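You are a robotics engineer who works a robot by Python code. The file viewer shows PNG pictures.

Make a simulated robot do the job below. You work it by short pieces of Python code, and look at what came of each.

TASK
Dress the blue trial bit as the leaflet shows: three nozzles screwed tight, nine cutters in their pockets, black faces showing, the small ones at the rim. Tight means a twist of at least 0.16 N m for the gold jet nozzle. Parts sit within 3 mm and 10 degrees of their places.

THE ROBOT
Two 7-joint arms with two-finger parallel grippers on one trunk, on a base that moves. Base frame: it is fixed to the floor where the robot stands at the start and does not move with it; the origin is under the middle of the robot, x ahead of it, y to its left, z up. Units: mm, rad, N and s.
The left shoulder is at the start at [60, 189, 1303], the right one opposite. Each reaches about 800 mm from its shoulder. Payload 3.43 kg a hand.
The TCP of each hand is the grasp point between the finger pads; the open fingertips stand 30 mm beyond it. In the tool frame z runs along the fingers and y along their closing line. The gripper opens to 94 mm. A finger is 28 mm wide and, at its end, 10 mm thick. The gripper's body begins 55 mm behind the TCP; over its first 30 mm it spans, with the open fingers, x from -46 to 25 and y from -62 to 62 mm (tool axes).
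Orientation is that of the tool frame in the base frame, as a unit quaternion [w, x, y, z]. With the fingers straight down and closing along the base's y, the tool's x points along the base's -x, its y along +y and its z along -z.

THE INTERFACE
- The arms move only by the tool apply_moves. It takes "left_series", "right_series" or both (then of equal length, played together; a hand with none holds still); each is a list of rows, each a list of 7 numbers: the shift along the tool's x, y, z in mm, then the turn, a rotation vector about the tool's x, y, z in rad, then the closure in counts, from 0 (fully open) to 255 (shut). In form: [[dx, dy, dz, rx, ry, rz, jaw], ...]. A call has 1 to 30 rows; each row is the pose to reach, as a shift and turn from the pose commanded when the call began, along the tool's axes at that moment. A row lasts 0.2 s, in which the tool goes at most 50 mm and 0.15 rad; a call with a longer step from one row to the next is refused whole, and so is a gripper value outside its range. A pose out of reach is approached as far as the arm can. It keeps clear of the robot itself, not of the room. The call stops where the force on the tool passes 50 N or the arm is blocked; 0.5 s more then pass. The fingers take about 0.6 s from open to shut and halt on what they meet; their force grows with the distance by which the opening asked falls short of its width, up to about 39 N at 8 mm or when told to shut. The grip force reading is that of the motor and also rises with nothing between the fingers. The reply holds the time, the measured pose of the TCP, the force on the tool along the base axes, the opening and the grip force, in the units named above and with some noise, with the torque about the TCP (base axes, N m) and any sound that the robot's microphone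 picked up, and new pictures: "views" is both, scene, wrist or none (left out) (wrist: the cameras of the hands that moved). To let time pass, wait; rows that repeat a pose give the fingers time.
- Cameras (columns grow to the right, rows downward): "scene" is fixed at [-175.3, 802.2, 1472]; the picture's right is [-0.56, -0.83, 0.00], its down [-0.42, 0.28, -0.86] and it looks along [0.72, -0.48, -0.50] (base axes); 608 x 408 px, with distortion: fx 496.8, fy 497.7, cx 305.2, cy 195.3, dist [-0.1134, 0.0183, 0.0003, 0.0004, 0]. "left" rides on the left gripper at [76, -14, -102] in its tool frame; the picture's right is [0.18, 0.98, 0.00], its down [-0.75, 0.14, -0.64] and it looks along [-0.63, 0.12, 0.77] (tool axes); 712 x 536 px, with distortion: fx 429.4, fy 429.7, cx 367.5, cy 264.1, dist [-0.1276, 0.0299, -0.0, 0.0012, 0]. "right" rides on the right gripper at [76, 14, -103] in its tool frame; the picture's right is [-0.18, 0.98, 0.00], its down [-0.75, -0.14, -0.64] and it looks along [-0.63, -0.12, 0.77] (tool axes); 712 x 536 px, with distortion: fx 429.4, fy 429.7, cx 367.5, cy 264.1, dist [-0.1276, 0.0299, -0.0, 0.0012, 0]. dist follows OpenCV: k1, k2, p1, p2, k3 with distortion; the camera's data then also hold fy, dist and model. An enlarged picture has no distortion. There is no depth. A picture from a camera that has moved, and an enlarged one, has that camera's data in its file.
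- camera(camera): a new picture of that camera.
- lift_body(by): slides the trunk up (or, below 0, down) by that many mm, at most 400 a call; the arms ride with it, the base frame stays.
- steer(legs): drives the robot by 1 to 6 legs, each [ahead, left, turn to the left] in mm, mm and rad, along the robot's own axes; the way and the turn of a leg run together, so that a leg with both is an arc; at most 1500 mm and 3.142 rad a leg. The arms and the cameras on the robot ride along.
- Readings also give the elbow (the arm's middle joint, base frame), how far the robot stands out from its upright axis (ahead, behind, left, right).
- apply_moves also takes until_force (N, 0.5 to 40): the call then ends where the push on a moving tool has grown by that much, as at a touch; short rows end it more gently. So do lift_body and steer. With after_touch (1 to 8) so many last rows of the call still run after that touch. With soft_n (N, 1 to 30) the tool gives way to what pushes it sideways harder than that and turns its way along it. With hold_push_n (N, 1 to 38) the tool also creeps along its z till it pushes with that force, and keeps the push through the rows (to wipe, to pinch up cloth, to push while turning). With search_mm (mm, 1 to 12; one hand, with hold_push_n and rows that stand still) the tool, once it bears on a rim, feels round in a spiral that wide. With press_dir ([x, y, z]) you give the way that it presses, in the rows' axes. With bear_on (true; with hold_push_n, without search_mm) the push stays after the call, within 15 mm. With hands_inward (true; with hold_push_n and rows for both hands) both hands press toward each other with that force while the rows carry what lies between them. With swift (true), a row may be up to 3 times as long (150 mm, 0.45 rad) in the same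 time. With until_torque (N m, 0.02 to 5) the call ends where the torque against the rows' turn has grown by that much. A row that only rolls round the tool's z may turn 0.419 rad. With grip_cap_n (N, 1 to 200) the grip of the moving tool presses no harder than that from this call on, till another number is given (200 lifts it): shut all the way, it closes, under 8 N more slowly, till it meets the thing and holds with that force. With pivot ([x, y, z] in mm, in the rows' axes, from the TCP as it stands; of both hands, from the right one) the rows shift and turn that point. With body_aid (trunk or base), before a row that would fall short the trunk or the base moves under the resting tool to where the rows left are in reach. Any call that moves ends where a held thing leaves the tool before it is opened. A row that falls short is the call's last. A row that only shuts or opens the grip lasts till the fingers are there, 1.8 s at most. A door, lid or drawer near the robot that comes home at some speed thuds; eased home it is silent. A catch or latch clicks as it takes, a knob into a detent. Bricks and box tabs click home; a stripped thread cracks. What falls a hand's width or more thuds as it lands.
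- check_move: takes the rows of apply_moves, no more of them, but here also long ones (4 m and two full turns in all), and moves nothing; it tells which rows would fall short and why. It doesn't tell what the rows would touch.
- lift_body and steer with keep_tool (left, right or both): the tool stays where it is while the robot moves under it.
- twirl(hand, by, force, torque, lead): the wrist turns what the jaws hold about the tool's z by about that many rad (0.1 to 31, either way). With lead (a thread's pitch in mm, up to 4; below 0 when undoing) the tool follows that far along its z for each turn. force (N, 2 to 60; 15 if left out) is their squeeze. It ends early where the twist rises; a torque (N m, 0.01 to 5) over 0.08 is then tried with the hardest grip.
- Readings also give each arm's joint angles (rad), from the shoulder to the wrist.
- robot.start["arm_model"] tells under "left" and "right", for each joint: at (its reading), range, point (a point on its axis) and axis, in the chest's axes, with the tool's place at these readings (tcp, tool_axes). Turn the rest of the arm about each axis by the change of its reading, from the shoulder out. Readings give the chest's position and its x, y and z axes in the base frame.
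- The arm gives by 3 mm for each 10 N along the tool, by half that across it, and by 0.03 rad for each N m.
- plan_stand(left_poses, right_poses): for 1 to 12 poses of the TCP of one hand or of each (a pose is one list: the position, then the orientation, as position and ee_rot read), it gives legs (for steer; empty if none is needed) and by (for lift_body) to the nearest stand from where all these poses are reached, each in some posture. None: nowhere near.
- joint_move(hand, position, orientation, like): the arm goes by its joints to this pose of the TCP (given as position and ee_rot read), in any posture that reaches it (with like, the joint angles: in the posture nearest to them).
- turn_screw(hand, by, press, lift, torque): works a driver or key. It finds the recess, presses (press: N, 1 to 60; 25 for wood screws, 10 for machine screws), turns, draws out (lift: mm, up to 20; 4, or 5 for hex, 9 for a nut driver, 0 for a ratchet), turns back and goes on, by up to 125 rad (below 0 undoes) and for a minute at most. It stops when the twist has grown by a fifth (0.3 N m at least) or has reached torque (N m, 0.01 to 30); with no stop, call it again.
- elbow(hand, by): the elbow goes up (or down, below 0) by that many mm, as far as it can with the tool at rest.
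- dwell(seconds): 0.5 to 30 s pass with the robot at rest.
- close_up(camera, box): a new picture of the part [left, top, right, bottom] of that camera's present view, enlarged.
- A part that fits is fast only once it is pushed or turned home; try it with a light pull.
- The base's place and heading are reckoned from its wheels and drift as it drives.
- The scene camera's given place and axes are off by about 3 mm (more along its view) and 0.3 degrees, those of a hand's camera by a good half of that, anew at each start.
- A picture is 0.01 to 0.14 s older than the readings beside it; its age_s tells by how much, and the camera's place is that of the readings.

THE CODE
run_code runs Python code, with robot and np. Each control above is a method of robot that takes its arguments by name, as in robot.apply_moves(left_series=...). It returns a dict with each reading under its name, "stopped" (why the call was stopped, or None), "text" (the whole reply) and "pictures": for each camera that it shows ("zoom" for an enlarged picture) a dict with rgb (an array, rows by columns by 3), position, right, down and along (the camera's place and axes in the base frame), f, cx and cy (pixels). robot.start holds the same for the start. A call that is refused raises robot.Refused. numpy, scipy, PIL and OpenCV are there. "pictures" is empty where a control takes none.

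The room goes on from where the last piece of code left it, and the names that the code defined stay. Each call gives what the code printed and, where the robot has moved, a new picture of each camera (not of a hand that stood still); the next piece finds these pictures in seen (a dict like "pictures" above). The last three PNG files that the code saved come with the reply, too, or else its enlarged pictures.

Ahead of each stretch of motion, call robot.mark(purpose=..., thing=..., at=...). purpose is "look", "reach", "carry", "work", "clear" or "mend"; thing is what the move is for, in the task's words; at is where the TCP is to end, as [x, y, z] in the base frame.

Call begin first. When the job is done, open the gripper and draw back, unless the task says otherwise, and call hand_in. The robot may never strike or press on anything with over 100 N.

Request:
begin()

```text
The code runs in /workdir/runs/start0.
time_s: 0.0
left_position: [294.4, 370.9, 1204.8]
left_ee_rot: [0.0, 0.0, 1.0, 0.0]
left_wrist_force: [0.0, 0.6, -0.3]
left_wrist_torque: [-0.01, -0.01, 0.0]
left_width: 94.1
left_gripper_force: 0.1
left_joint angles: [0.656, 0.075, 0.265, 2.121, 0.0, 0.682, -0.656]
left_elbow: [140.1, 247.9, 1598.2]
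right_position: [282.5, 50.6, 1220.2]
right_ee_rot: [0.0, 0.0, 1.0, -0.002]
right_wrist_force: [0.1, -0.1, 0.6]
right_wrist_torque: [0.01, -0.03, 0.0]
right_width: 94.1
right_gripper_force: 0.1
right_joint angles: [-0.82, 0.138, 0.23, 2.002, 0.0, 0.771, 0.82]
right_elbow: [138.4, -107.3, 1596.4]
trunk travel left (down, up): [-875.0, 115.0]
robot x, y, heading: [-6.2, 0.7, 0.001]
stands out: [349.0, 230.0, 432.0, 280.0]
chest position: [0.9, 1.5, 1301.8]
chest axes: [[1.0, 0.0, -0.0007], [0.0, 1.0, -0.0011], [0.0007, 0.0011, 1.0]]
at 0 s; pictures: scene, right, left
```

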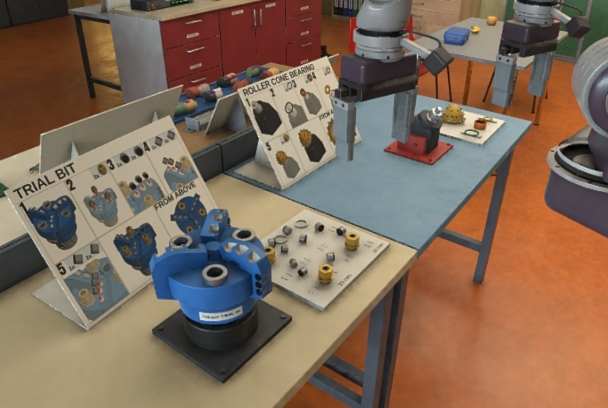

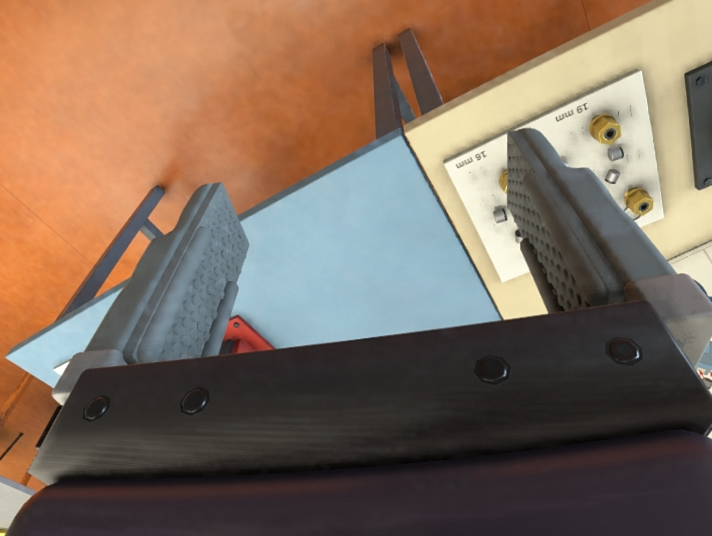

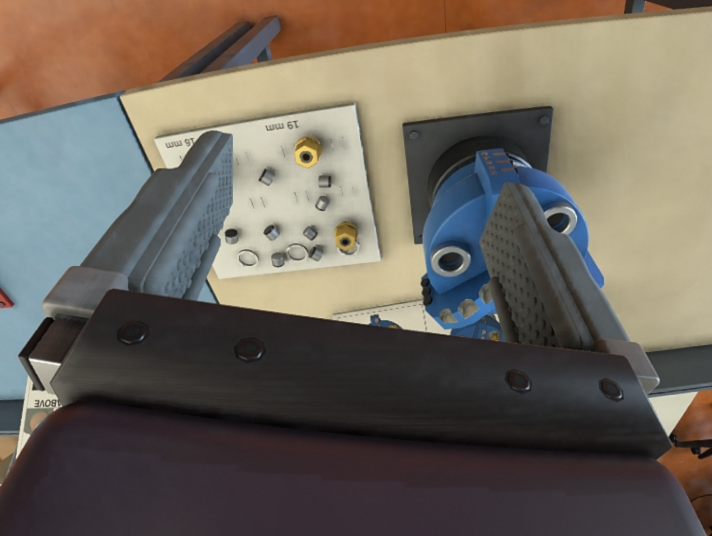

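```python
import numpy as np, cv2
from PIL import Image
print(robot.start.keys())
for k,v in robot.start['pictures'].items():
    print(k,{a:(b if a!='rgb' else b.shape) for a,b in v.items()})
def sv(rgb,name): Image.fromarray(np.asarray(rgb).astype(np.uint8)).save(name)
r=robot.close_up(camera='scene',box=[0,110,230,335]); print(r['text']); z=r['pictures']['zoom']; print({a:(b if a!='rgb' else b.shape) for a,b in z.items()}); sv(z['rgb'],'a.png')
r=robot.close_up(camera='scene',box=[140,195,300,385]); sv(r['pictures']['zoom']['rgb'],'b.png')
r=robot.close_up(camera='scene',box=[255,200,395,315]); sv(r['pictures']['zoom']['rgb'],'c.png')
```

```text
dict_keys(['stopped', 'text', 'time_s', 'left_position', 'left_ee_rot', 'left_wrist_force', 'left_wrist_torque', 'left_width', 'left_gripper_force', 'left_joint angles', 'left_elbow', 'right_position', 'right_ee_rot', 'right_wrist_force', 'right_wrist_torque', 'right_width', 'right_gripper_force', 'right_joint angles', 'right_elbow', 'trunk travel left (down, up)', 'robot x, y, heading', 'stands out', 'chest position', 'chest axes', 'pictures', 'arm_model'])
scene {'position': array([-175.3,  802.2, 1472. ]), 'right': array([-0.5606, -0.8281,  0.    ]), 'down': array([-0.4167,  0.2821, -0.8642]), 'along': array([ 0.7156, -0.4845, -0.5032]), 'f': 496.8, 'cx': 305.2, 'cy': 195.3, 'fy': 497.7, 'dist': array([-0.1134,  0.0183,  0.0003,  0.0004,  0.    ]), 'model': 'radial', 'age_s': 0.124, 'rgb': (408, 608, 3)}
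right {'position': array([ 206.6,   65. , 1322.6]), 'right': array([ 0.1836,  0.983 , -0.0019]), 'down': array([ 0.7543, -0.1395,  0.6415]), 'along': array([ 0.6303, -0.1192, -0.7671]), 'f': 429.4, 'cx': 367.5, 'cy': 264.1, 'fy': 429.7, 'dist': array([-0.1276,  0.0299, -0.    ,  0.0012,  0.    ]), 'model': 'radial', 'age_s': 0.122, 'rgb': (536, 712, 3)}
left {'position': array([ 219.7,  356.8, 1308.5]), 'right': array([-1.834e-01,  9.830e-01, -3.000e-04]), 'down': array([0.7542, 0.141 , 0.6413]), 'along': array([ 0.6304,  0.1174, -0.7674]), 'f': 429.4, 'cx': 367.5, 'cy': 264.1, 'fy': 429.7, 'dist': array([-0.1276,  0.0299, -0.    ,  0.0012,  0.    ]), 'model': 'radial', 'age_s': 0.12, 'rgb': (536, 712, 3)}
1.73 times; it has an f, cx and cy of its own
{'position': array([-175.3,  802.2, 1472. ]), 'right': array([-0.5606, -0.8281,  0.    ]), 'down': array([-0.4167,  0.2821, -0.8642]), 'along': array([ 0.7156, -0.4845, -0.5032]), 'f': 859.7, 'cx': 587.7, 'cy': 154.7, 'age_s': 0.124, 'rgb': (410, 608, 3)}
at 0 s; pictures: a.png, b.png, c.png
```

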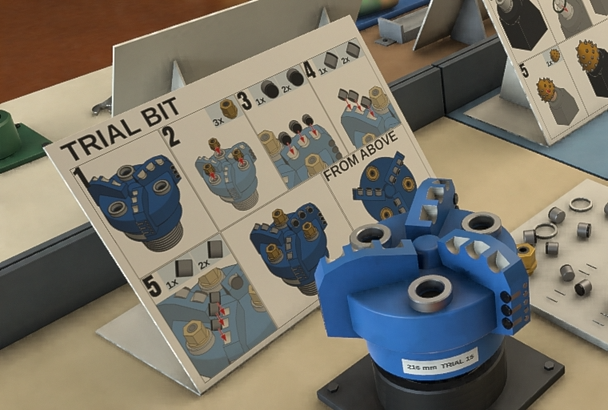

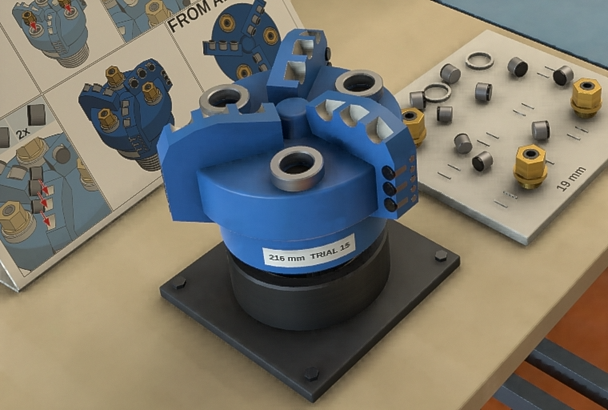

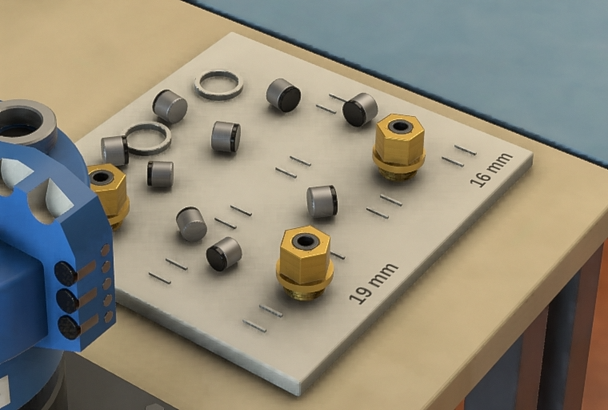

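```python
def zoom(cam,box,name,scale=1.6):
    r=robot.close_up(camera=cam,box=box); z=r['pictures']['zoom']
    im=np.asarray(z['rgb']).astype(np.uint8)
    if scale!=1: im=cv2.resize(im,None,fx=scale,fy=scale,interpolation=cv2.INTER_CUBIC)
    sv(im,name); print(name,r['text'],z['rgb'].shape)
    return z
z=zoom('scene',[15,150,125,255],'a.png')
z=zoom('scene',[95,125,200,205],'b.png')
z=zoom('scene',[45,240,150,325],'c.png')
```

```text
a.png 3.75 times; it has an f, cx and cy of its own (410, 608, 3)
b.png 5.01 times; it has an f, cx and cy of its own (410, 608, 3)
c.png 4.57 times; it has an f, cx and cy of its own (410, 608, 3)
at 0 s; pictures: a.png, b.png, c.png
```

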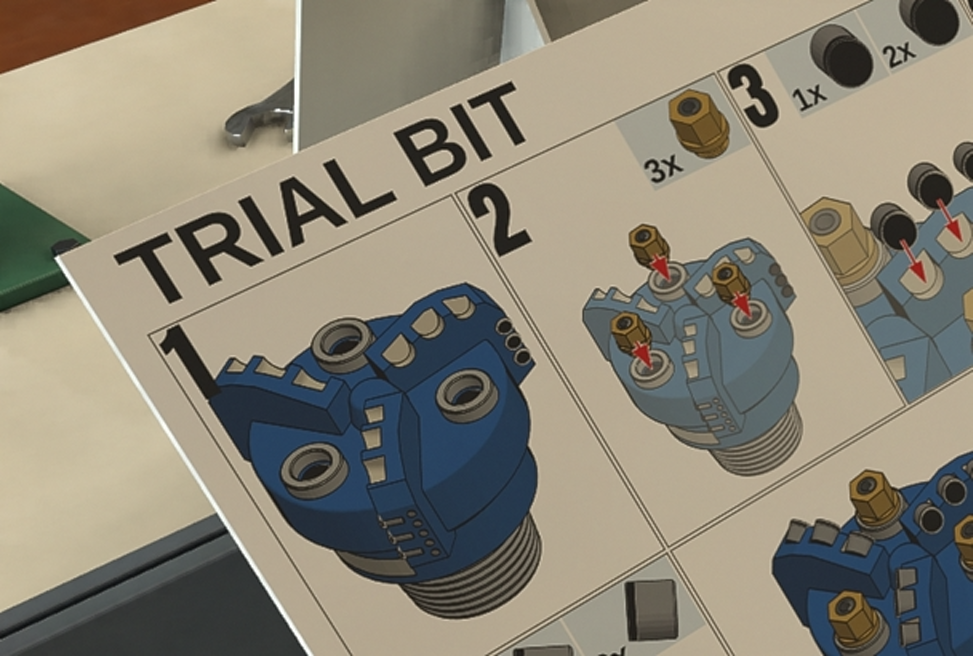

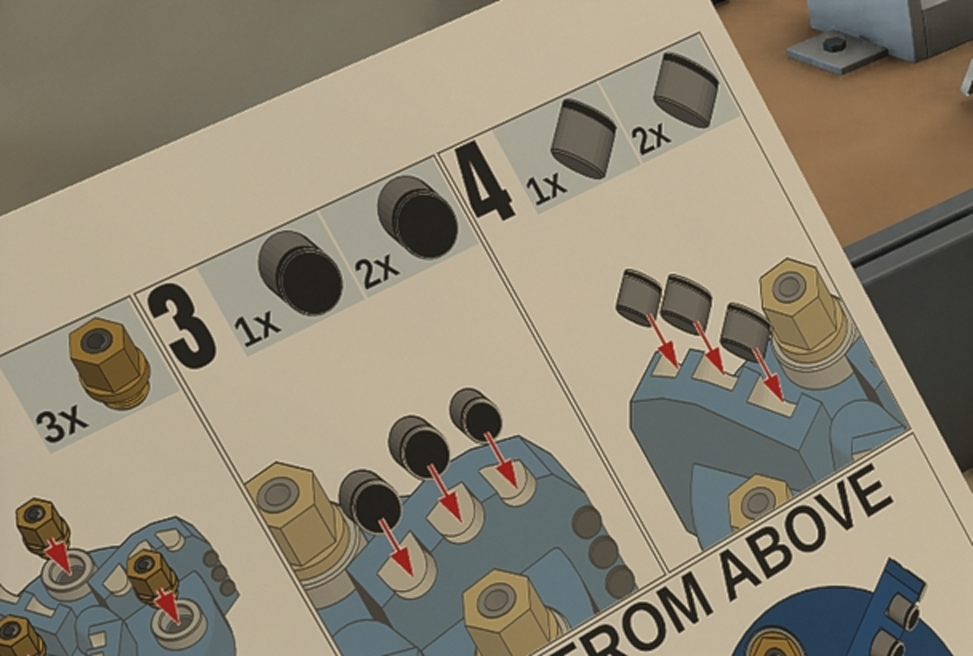

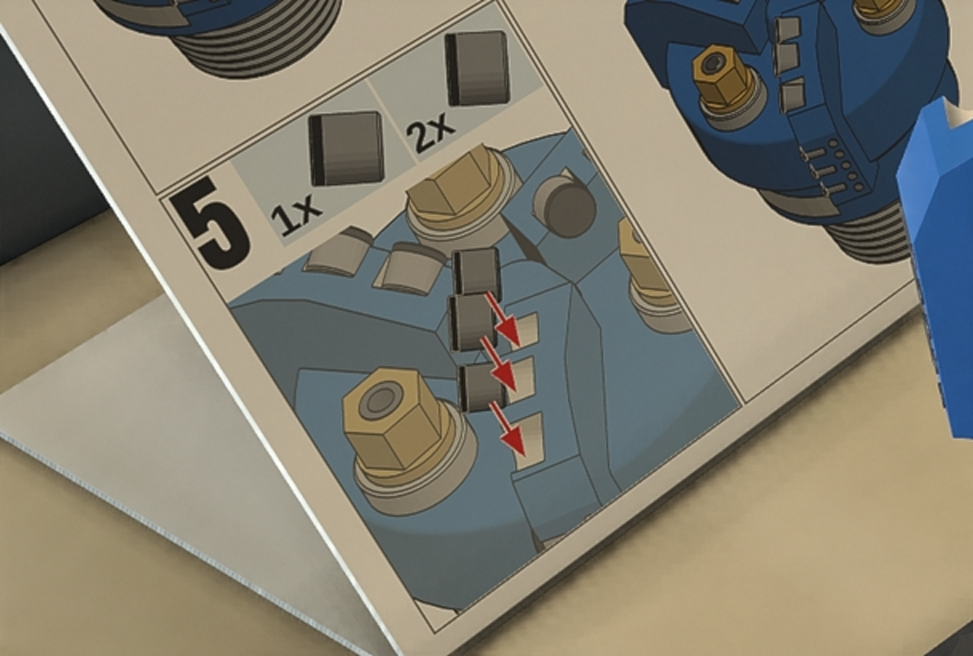

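```python
z=zoom('scene',[105,180,215,280],'a.png')
zt=zoom('left',[205,95,390,285],'b.png')
zb=zoom('left',[400,120,620,345],'c.png')
```

```text
a.png 4.02 times; it has an f, cx and cy of its own (410, 608, 3)
b.png 2.73 times; it has an f, cx and cy of its own (539, 712, 3)
c.png 2.27 times; it has an f, cx and cy of its own (539, 712, 3)
at 0 s; pictures: a.png, b.png, c.png
```

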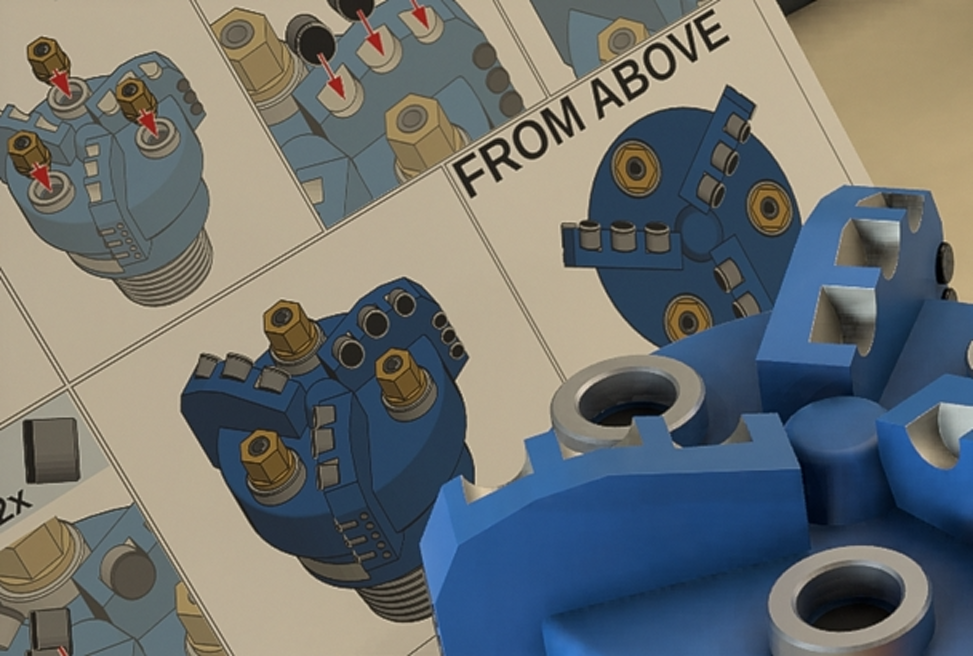

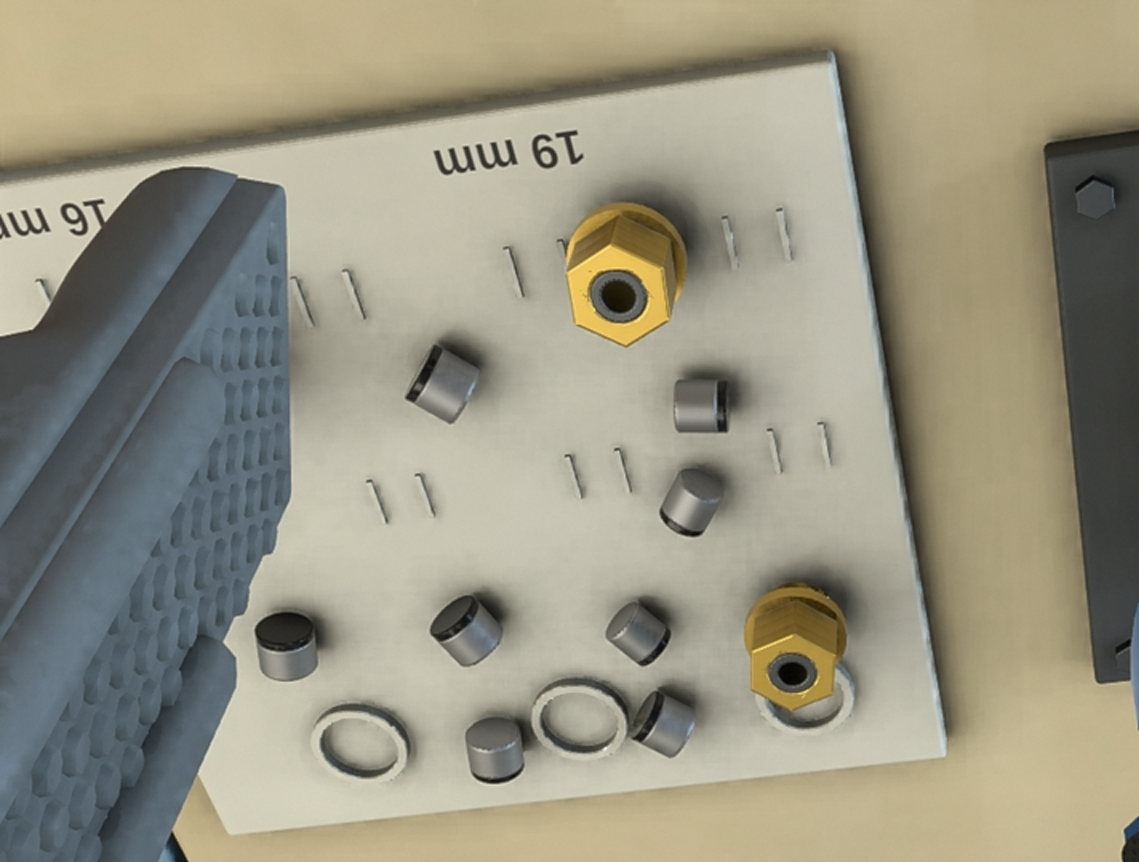

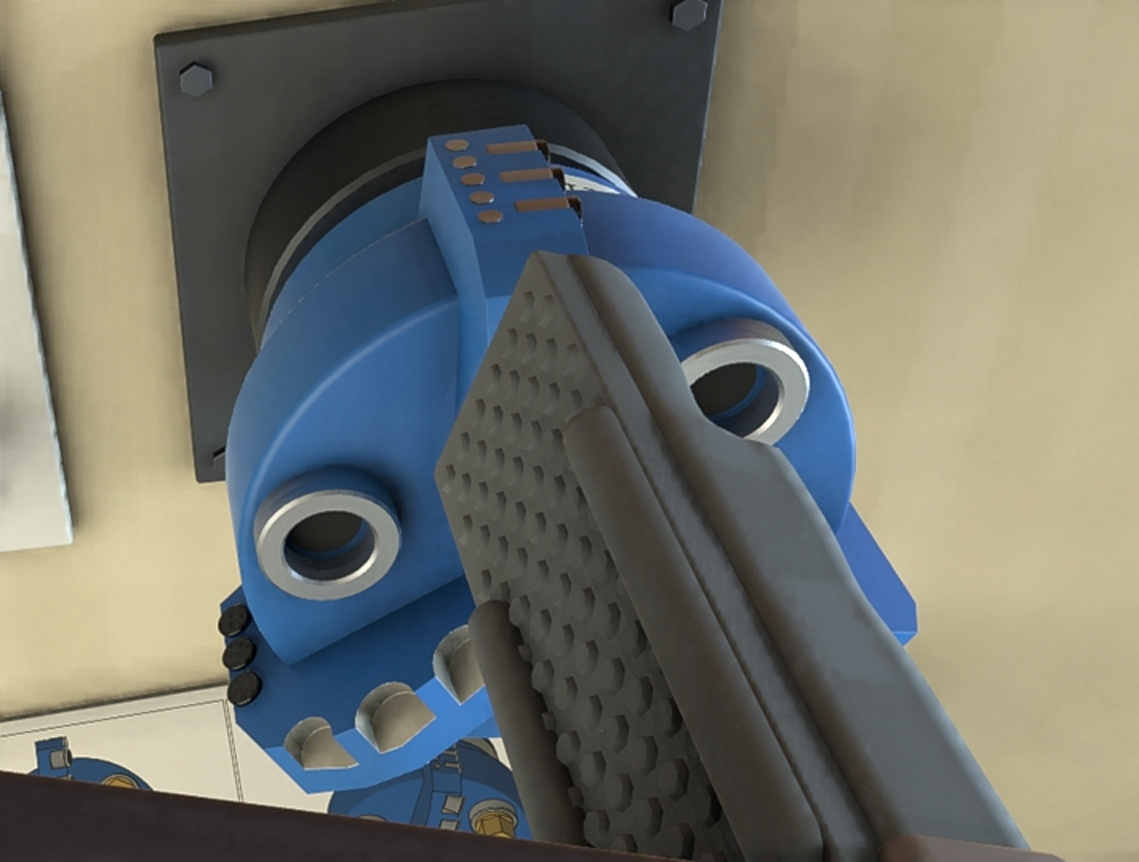

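```python
from scipy.spatial.transform import Rotation as Rot
from scipy.optimize import least_squares
np.set_printoptions(precision=2,suppress=True,linewidth=160)
def Z(cam,box,name=None,scale=1.6):
    r=robot.close_up(camera=cam,box=[int(b) for b in box]); z=dict(r['pictures']['zoom'])
    im=np.asarray(z['rgb']).astype(np.uint8)
    if scale!=1:
        im=cv2.resize(im,None,fx=scale,fy=scale,interpolation=cv2.INTER_CUBIC)
        z['f']=z['f']*scale; z['cx']=(z['cx']+.5)*scale-.5; z['cy']=(z['cy']+.5)*scale-.5
    z['rgb']=im; z.pop('dist',None); z['fy']=z['f']; z['cam']=cam
    if name: sv(im,name)
    return z
def Rcam(c):
    M=np.array([c['right'],c['down'],c['along']],float).T
    u,s,vt=np.linalg.svd(M); return u@vt
def ray(c,px):
    px=np.array(px,float)
    if c.get('dist') is not None:
        K=np.array([[c['f'],0,c['cx']],[0,c.get('fy',c['f']),c['cy']],[0,0,1]])
        n=cv2.undistortPointsIter(px.reshape(1,1,2),K,np.array(c['dist'],float),None,None,(3,50,1e-9)).ravel()
    else: n=np.array([(px[0]-c['cx'])/c['f'],(px[1]-c['cy'])/c['f']])
    d=Rcam(c)@np.array([n[0],n[1],1.]); return np.array(c['position'],float),d/np.linalg.norm(d)
def proj(c,P):
    P=np.array(P,float); q=(P.reshape(-1,3)-np.array(c['position']))@Rcam(c)
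    x=q[:,0]/q[:,2]; y=q[:,1]/q[:,2]
    if c.get('dist') is not None:
        k1,k2,p1,p2,k3=c['dist']; r2=x*x+y*y; g=1+k1*r2+k2*r2*r2+k3*r2**3
        x,y=x*g+2*p1*x*y+p2*(r2+2*x*x), y*g+p1*(r2+2*y*y)+2*p2*x*y
    o=np.stack([c['f']*x+c['cx'],c.get('fy',c['f'])*y+c['cy']],1)
    return o[0] if P.ndim==1 else o
def onz(c,px,z):
    o,d=ray(c,px); return o+d*(z-o[2])/d[2]
def tri(*obs):
    A=np.zeros((3,3)); b=np.zeros(3); rs=[ray(c,p) for c,p in obs]
    for o,d in rs:
        M=np.eye(3)-np.outer(d,d); A+=M; b+=M@o
    P=np.linalg.solve(A,b)
    return P,[round(float(np.linalg.norm(np.cross(P-o,d))),2) for o,d in rs]
S_tray=Z('scene',[255,200,395,315],'a.png',2)
L_tray=Z('left',[205,95,390,285],'b.png')
R_tray=Z('right',[435,60,675,290],'c.png')
```

```text
at 0 s; pictures: a.png, b.png, c.png
```

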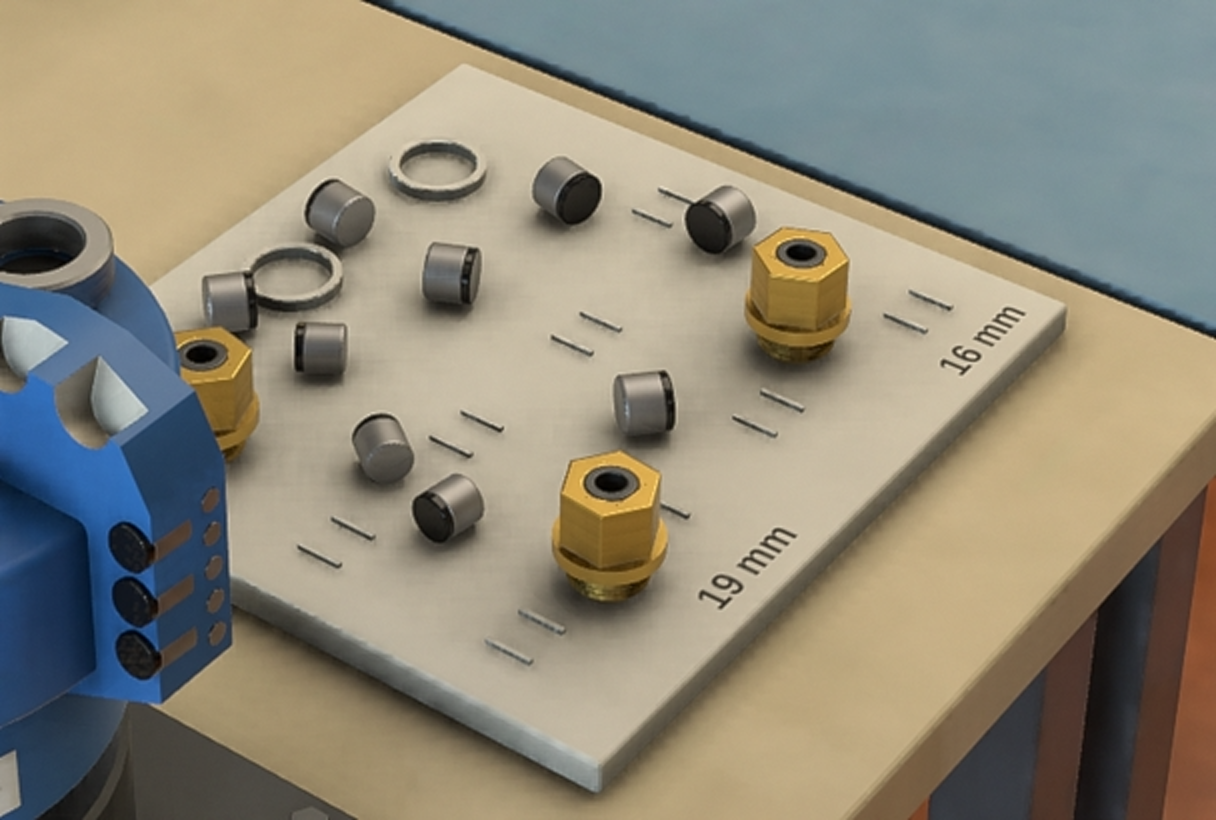

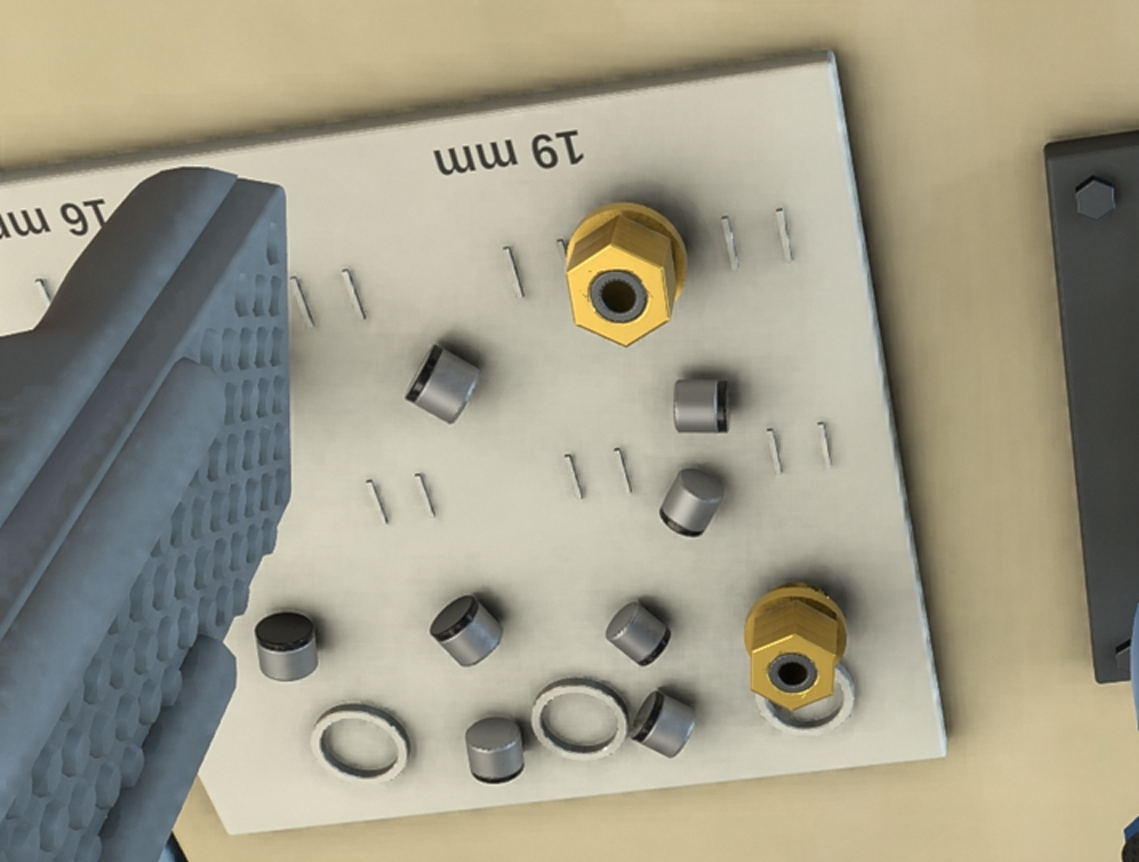

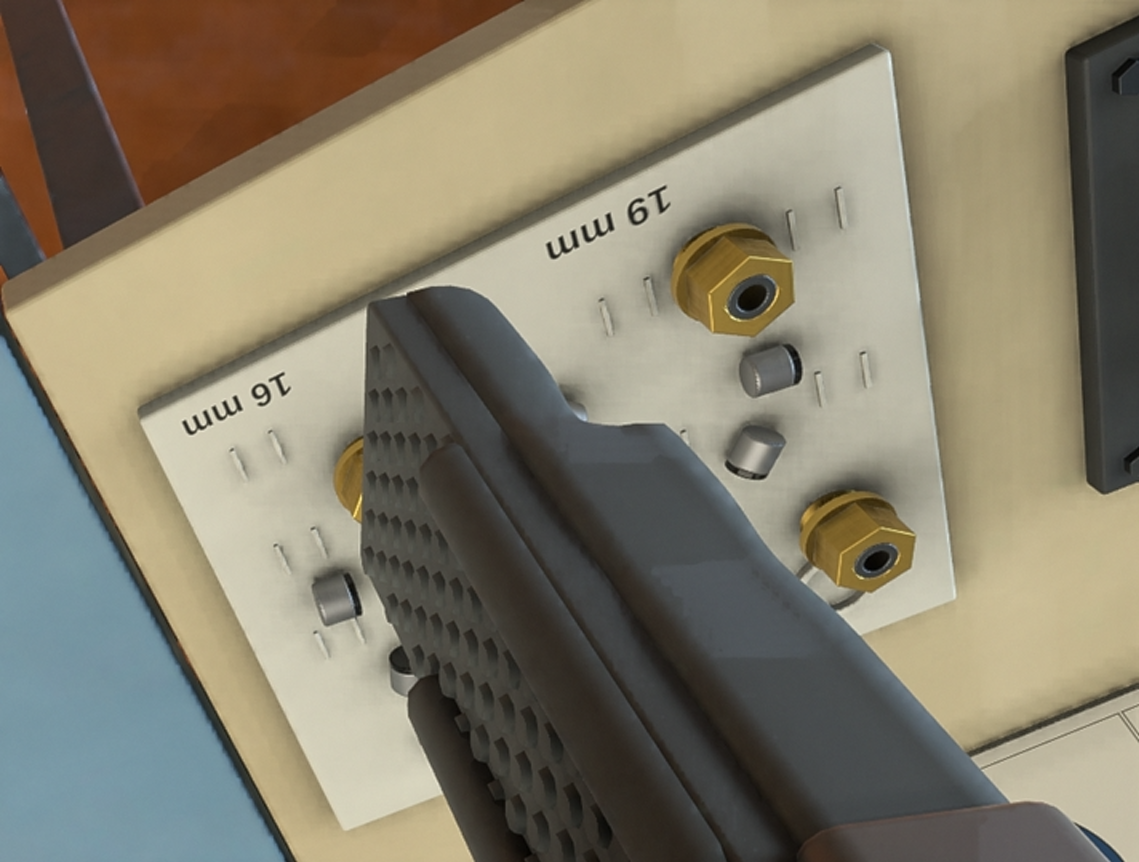

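```python
def t(n,*o):
    P,e=tri(*o); print(n,P,e); return P
t('corner NL',(S_tray,(600,765)),(L_tray,(834,61)),(R_tray,(888,52)))
t('corner NL LR',(L_tray,(834,61)),(R_tray,(888,52)))
t('corner NR',(S_tray,(1066,303)),(R_tray,(139,418)))
t('corner FR',(S_tray,(464,65)),(L_tray,(230,833)),(R_tray,(345,830)))
t('corner FR LR',(L_tray,(230,833)),(R_tray,(345,830)))
t('corner FL',(L_tray,(946,755)),(R_tray,(955,598)))
t('nozA',(S_tray,(612,482)),(L_tray,(619,295)),(R_tray,(751,297)))
t('nozA LR',(L_tray,(619,295)),(R_tray,(751,297)))
t('nozB',(S_tray,(203,354)),(L_tray,(792,673)),(R_tray,(877,560)))
t('nozB LR',(L_tray,(792,673)),(R_tray,(877,560)))
S_bit=Z('scene',[145,200,280,310],'a.png',2)
L_bit=Z('left',[410,140,610,335],'b.png')
```

```text
corner NL [397.19 370.63 800.07] [2.75, 3.85, 3.57]
corner NL LR [401.05 374.95 786.  ] [0.55, 0.55]
corner NR [484.5  116.87 801.31] [3.22, 3.22]
corner FR [715.58 200.06 800.32] [4.15, 5.01, 2.59]
corner FR LR [725.45 200.42 787.41] [1.45, 1.45]
corner FL [635.1  454.62 790.38] [0.1, 0.1]
nozA [457.8  322.92 836.08] [3.07, 3.47, 3.24]
nozA LR [462.17 325.59 824.58] [0.39, 0.39]
nozB [575.4  389.22 837.13] [2.92, 2.64, 2.67]
nozB LR [580.46 392.21 828.13] [0.23, 0.23]
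at 0 s; pictures: a.png, b.png
```

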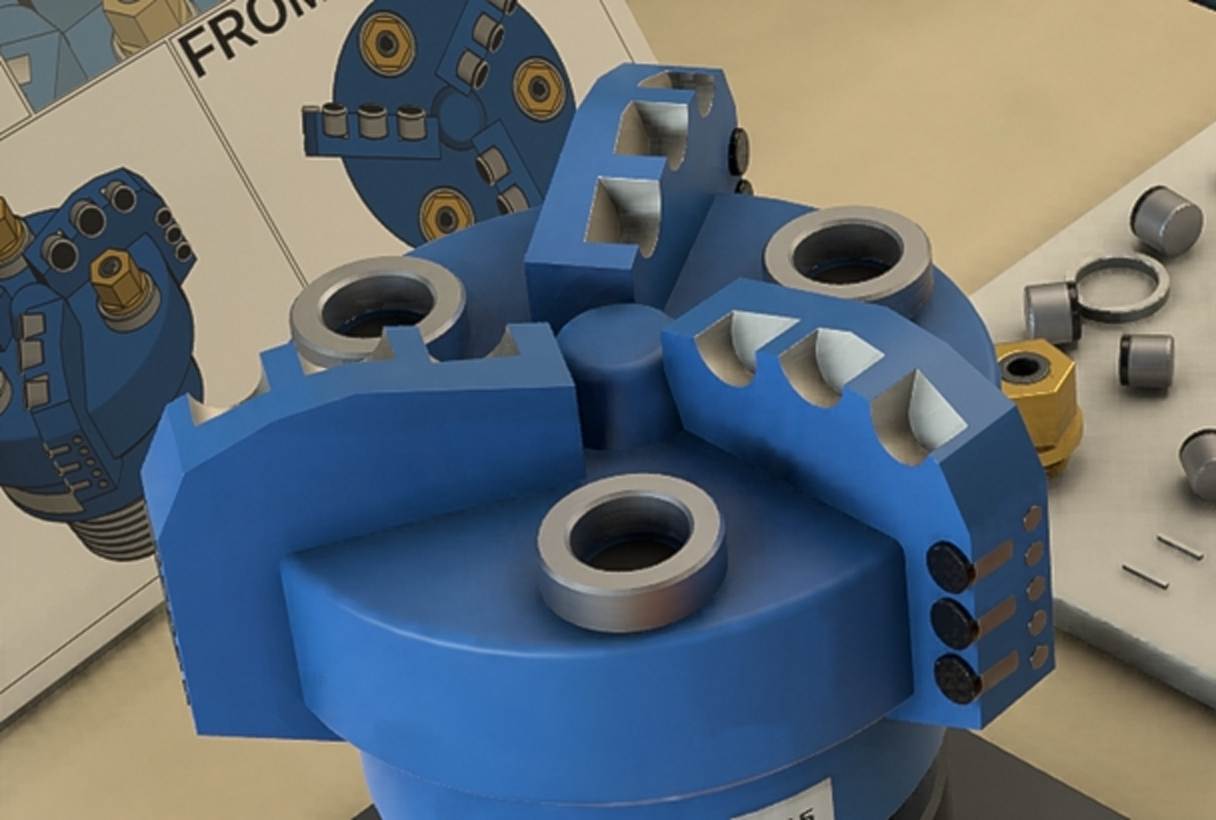

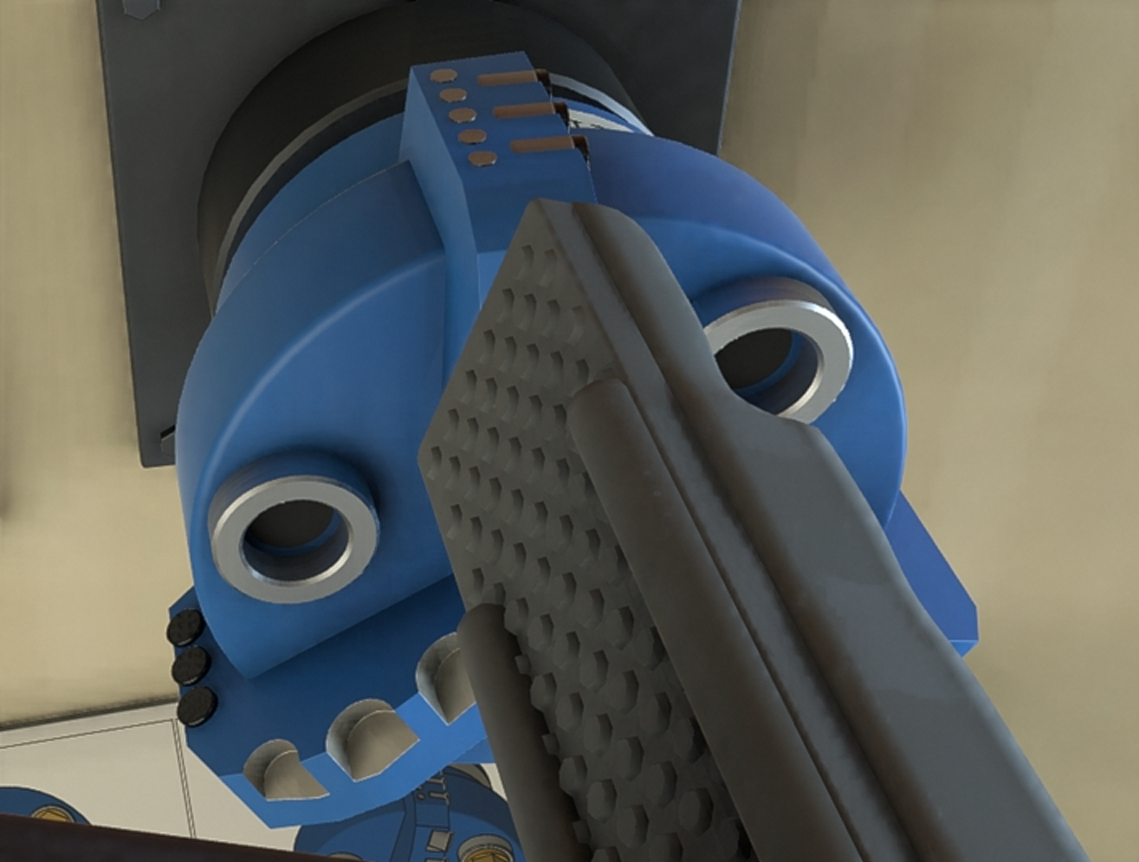

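```python
import json
am=robot.start['arm_model']
print(am['left'])
t('hole near-right',(S_bit,(847,250)),(L_bit,(295,540)))
t('hole near-left',(S_bit,(632,525)),(L_bit,(768,364)))
t('stud1',(S_bit,(1033,518)),(L_bit,(483,158)))
t('stud5',(S_bit,(1040,656)),(L_bit,(443,76)))
import inspect
print([m for m in dir(robot) if not m.startswith('_')])
```

```text
{'at': [0.65589, 0.07487, 0.26459, 2.12023, 0.00017, 0.6819, -0.65607], 'range': [[-2.25147, 2.25147], [-0.31416, 2.70526], [-0.45379, 1.65806], [0.03491, 2.56563], [-2.86234, 2.86234], [-2.00713, 0.95993], [-3.00197, 3.00197]], 'point': [[59.2, 187.6, -99.4], [59.2, 187.5, 0.6], [68.4, 194.5, 159.0], [136.2, 246.6, 297.2], [200.8, 296.3, 252.0], [292.7, 367.1, 109.3], [292.8, 367.2, 39.3]], 'axis': [[-0.0007, -0.0011, 1.0], [-0.6099, 0.7925, 0.0004], [-0.6099, 0.7925, 0.0004], [-0.6099, 0.7925, 0.0004], [-0.5, -0.3852, 0.7756], [-0.6099, 0.7925, 0.0004], [-0.0008, -0.0011, 1.0]], 'slides': [False, False, False, False, False, False, False], 'tcp': [292.9, 367.4, -95.7], 'tool_axes': [[-1.0, 0.0001, -0.0008], [0.0001, 1.0, 0.0011], [0.0008, 0.0011, -1.0]]}
hole near-right [475.4  490.12 976.91] [1.5, 1.5]
hole near-left [407.98 577.04 977.77] [2.01, 2.01]
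stud1 [374.53 499.53 968.62] [0.24, 0.24]
stud5 [374.59 499.48 929.53] [0.07, 0.07]
['Refused', 'start']
at 0 s; pictures: none, as the robot has not moved
```

```python
S_b1=Z('scene',[210,222,290,290],'a.png',2)
S_b2=Z('scene',[185,200,265,255],'b.png',2)
S_lf=Z('scene',[110,212,180,262],'c.png',2)
```

```text
at 0 s; pictures: a.png, b.png, c.png
```

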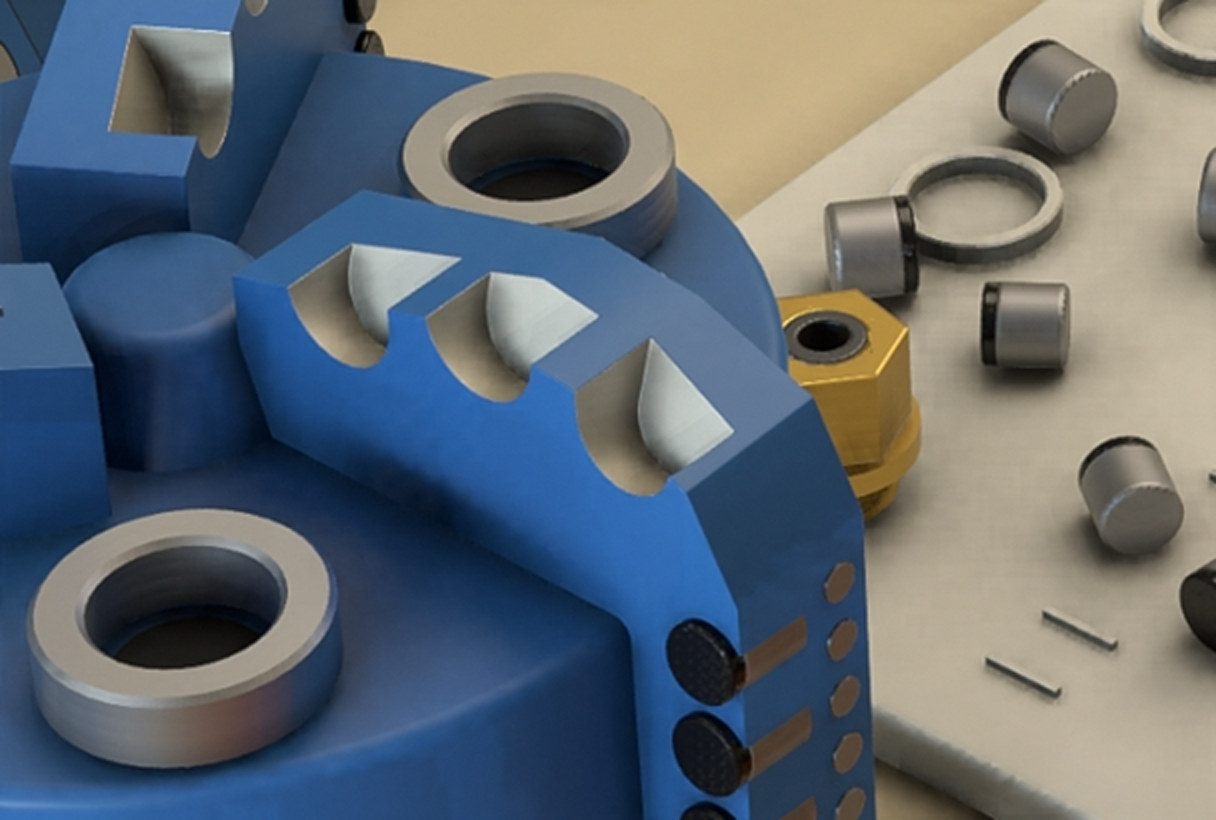

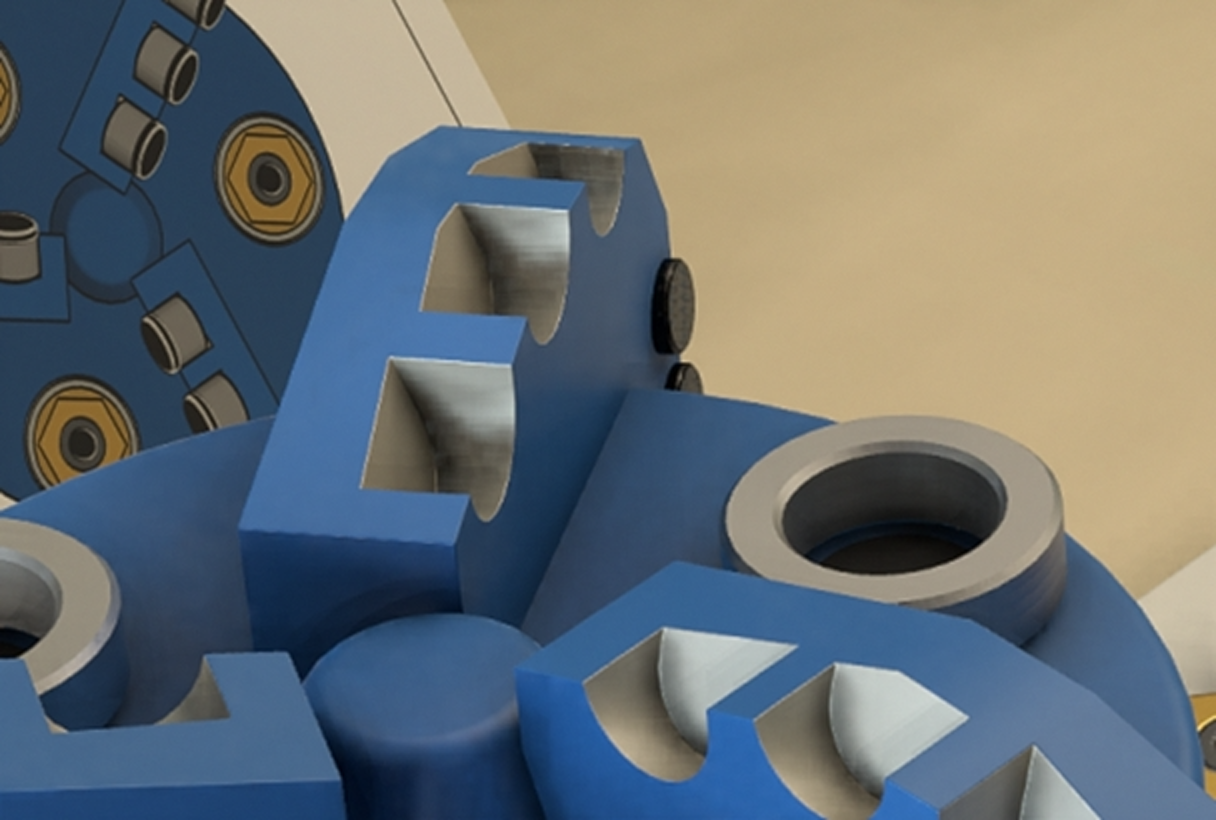

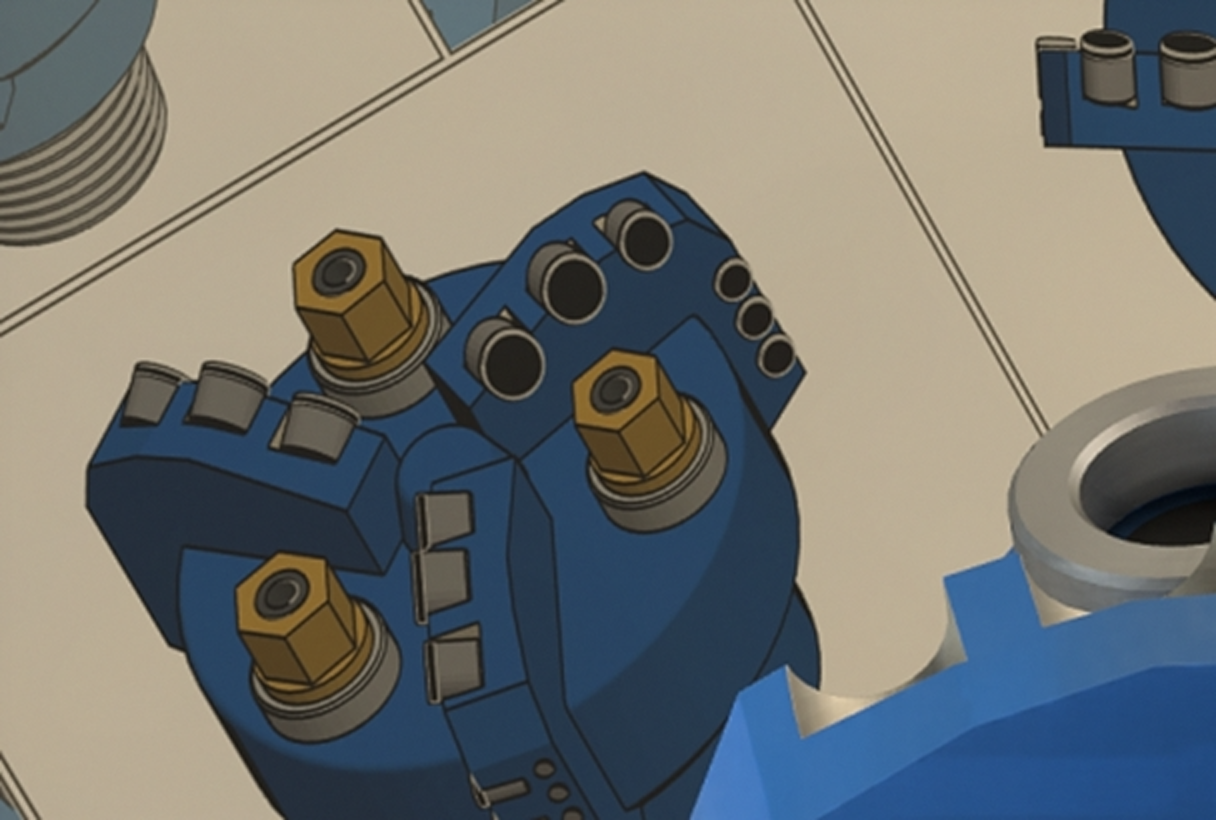

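```python
bobs=[] # (cam, blade, name, px)
def add(c,b,**k):
    for n,p in k.items(): bobs.append((c,b,n,p))
add(S_b1,0,F0=(234,275),B0=(365,190),P1fi=(289,288),P1bi=(353,243),P1bo=(461,258),P1fo=(389,310),P2fi=(426,318),P2bi=(492,272),P2bo=(598,316),P2fo=(531,366),P3fi=(575,389),P3bi=(651,338),P3bo=(734,432),P3fo=(670,478),FO=(687,492),BO=(812,396),FG=(738,610),BG=(863,515),H=(184,604))
add(S_b2,1,F0=(457,544),B0=(241,530),P1fi=(470,494),P1bi=(360,488),P1bo=(390,356),P1fo=(514,364),P2fi=(527,318),P2bi=(421,311),P2bo=(457,204),P2fo=(572,210),P3fi=(586,183),P3bi=(468,175),P3bo=(530,143),P3fo=(625,149),FO=(638,139),BO=(441,126),H=(893,509))
add(L_bit,1,P3fo=(244,770),P3bo=(265,799),P3bi=(329,795),P3fi=(300,762),P2fo=(327,752),P2bo=(355,781),P2bi=(419,738),P2fi=(393,709),P1fo=(419,692),P1bo=(448,724),FO=(218,777),BO=(271,828),H=(295,540))
add(L_bit,0,BG=(463,200),H=(768,364))
add(S_b2,2,F0=(289,652),B0=(339,779),P1fi=(206,656),P1bi=(230,717))
add(S_lf,2,P3fo=(787,665),P3bo=(802,739),P3bi=(967,659),P3fi=(944,577),P2fo=(1016,550),P2bo=(1042,626),FO=(738,690))
add(S_bit,2,H=(378,308),BG=(163,538),BO=(183,470))
names=sorted({o[2] for o in bobs})
def bframe(B,b):
    th=B[2]+b*2*np.pi/3
    r=np.array([np.cos(th),np.sin(th),0]); s=np.array([np.sin(th),-np.cos(th),0])  # s: toward the front face (clockwise)
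    return r,s
def b2w(B,b,p):
    r,s=bframe(B,b); p=np.array(p,float)
    return np.array([B[0],B[1],0])+np.multiply.outer(p[...,0],r)+np.multiply.outer(p[...,1],s)+np.multiply.outer(p[...,2],[0,0,1.])
def pert(c,d):
    c=dict(c); R=Rcam(c); R2=R@Rot.from_rotvec(d[3:]).as_matrix()
    c['position']=np.array(c['position'])+R@d[:3]; c['right'],c['down'],c['along']=R2.T; return c
def res(x):
    B=x[:3]; dS=x[3:9]; dL=x[9:15]; P=dict(zip(names,x[15:].reshape(-1,3))); out=[]
    for c,b,n,p in bobs:
        cc=pert(c,dS if c['cam']=='scene' else dL)
        out+=list((proj(cc,b2w(B,b,P[n]))-p)/2)
    out+=list(dS/[3,3,5,.005,.005,.005])+list(dL/[1.7,1.7,2.5,.003,.003,.003])
    out+=[(P['F0'][1]-P['FO'][1])*10]
    return np.array(out)
x0=np.r_[467,553,np.radians(205),np.zeros(12),np.tile([50,0,990],len(names))]
s=least_squares(res,x0); x=s.x
print(s.cost,x[:2],np.degrees(x[2]),x[3:9],x[9:15])
BP=dict(zip(names,x[15:].reshape(-1,3))); B=x[:3]
for n in names: print(n,BP[n])
rr=res(x)[:2*len(bobs)].reshape(-1,2)*2
for o,e in zip(bobs,rr):
    if np.abs(e).max()>4: print(o[0]['cam'],o[1:],e)
for b in range(3): print(b2w(B,b,BP['H']))
```

```text
151.20427729408615 [468.57 554.45] 199.57773784601068 [-5.12  0.97  4.55  0.    0.   -0.01] [-0.96 -0.71 -2.78 -0.    0.   -0.  ]
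B0 [ 15.13 -25.23 988.73]
BG [104.24 -25.7  975.06]
BO [ 98.02 -24.71 991.43]
F0 [ 14.83  -0.08 988.85]
FG [-219.42 -353.84  586.66]
FO [ 98.16  -0.08 990.9 ]
H [ 47.27  42.52 974.83]
P1bi [ 23.76 -13.34 990.48]
P1bo [ 42.73 -15.4  994.92]
P1fi [ 23.83  -0.72 990.36]
P1fo [ 43.09  -0.88 994.84]
P2bi [ 50.08 -13.69 996.63]
P2bo [ 69.75 -13.87 999.06]
P2fi [ 50.12  -0.94 996.59]
P2fo [ 69.98  -0.19 999.08]
P3bi [ 77.54 -15.07 998.15]
P3bo [ 94.04 -12.61 991.92]
P3fi [ 77.27  -0.57 998.2 ]
P3fo [ 93.56  -0.39 992.09]
scene (0, 'P1fi', (289, 288)) [-4.45  0.97]
scene (0, 'P3fo', (670, 478)) [-2.21 -5.87]
scene (0, 'FO', (687, 492)) [6.25 1.98]
scene (0, 'BG', (863, 515)) [-3.45 -4.31]
scene (1, 'P1fi', (470, 494)) [ 0.93 -6.14]
scene (1, 'P1bi', (360, 488)) [ 2.75 -8.77]
scene (1, 'P3fo', (625, 149)) [1.04 5.17]
left (1, 'FO', (218, 777)) [ 6.49 -0.94]
left (1, 'BO', (271, 828)) [ 5.41 -1.05]
left (0, 'BG', (463, 200)) [ -1.83 -11.13]
left (0, 'H', (768, 364)) [-4.02  7.02]
scene (2, 'P1fi', (206, 656)) [2.47 5.17]
scene (2, 'P1bi', (230, 717)) [5.38 6.27]
scene (2, 'FO', (738, 690)) [-0.74 -4.91]
scene (2, 'H', (378, 308)) [-4.83 -4.33]
scene (2, 'BO', (183, 470)) [ 1.19 -4.39]
[409.78 578.67 974.83]
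[476.98 491.42 974.83]
[518.94 593.25 974.83]
at 0 s; pictures: none, as the robot has not moved
```

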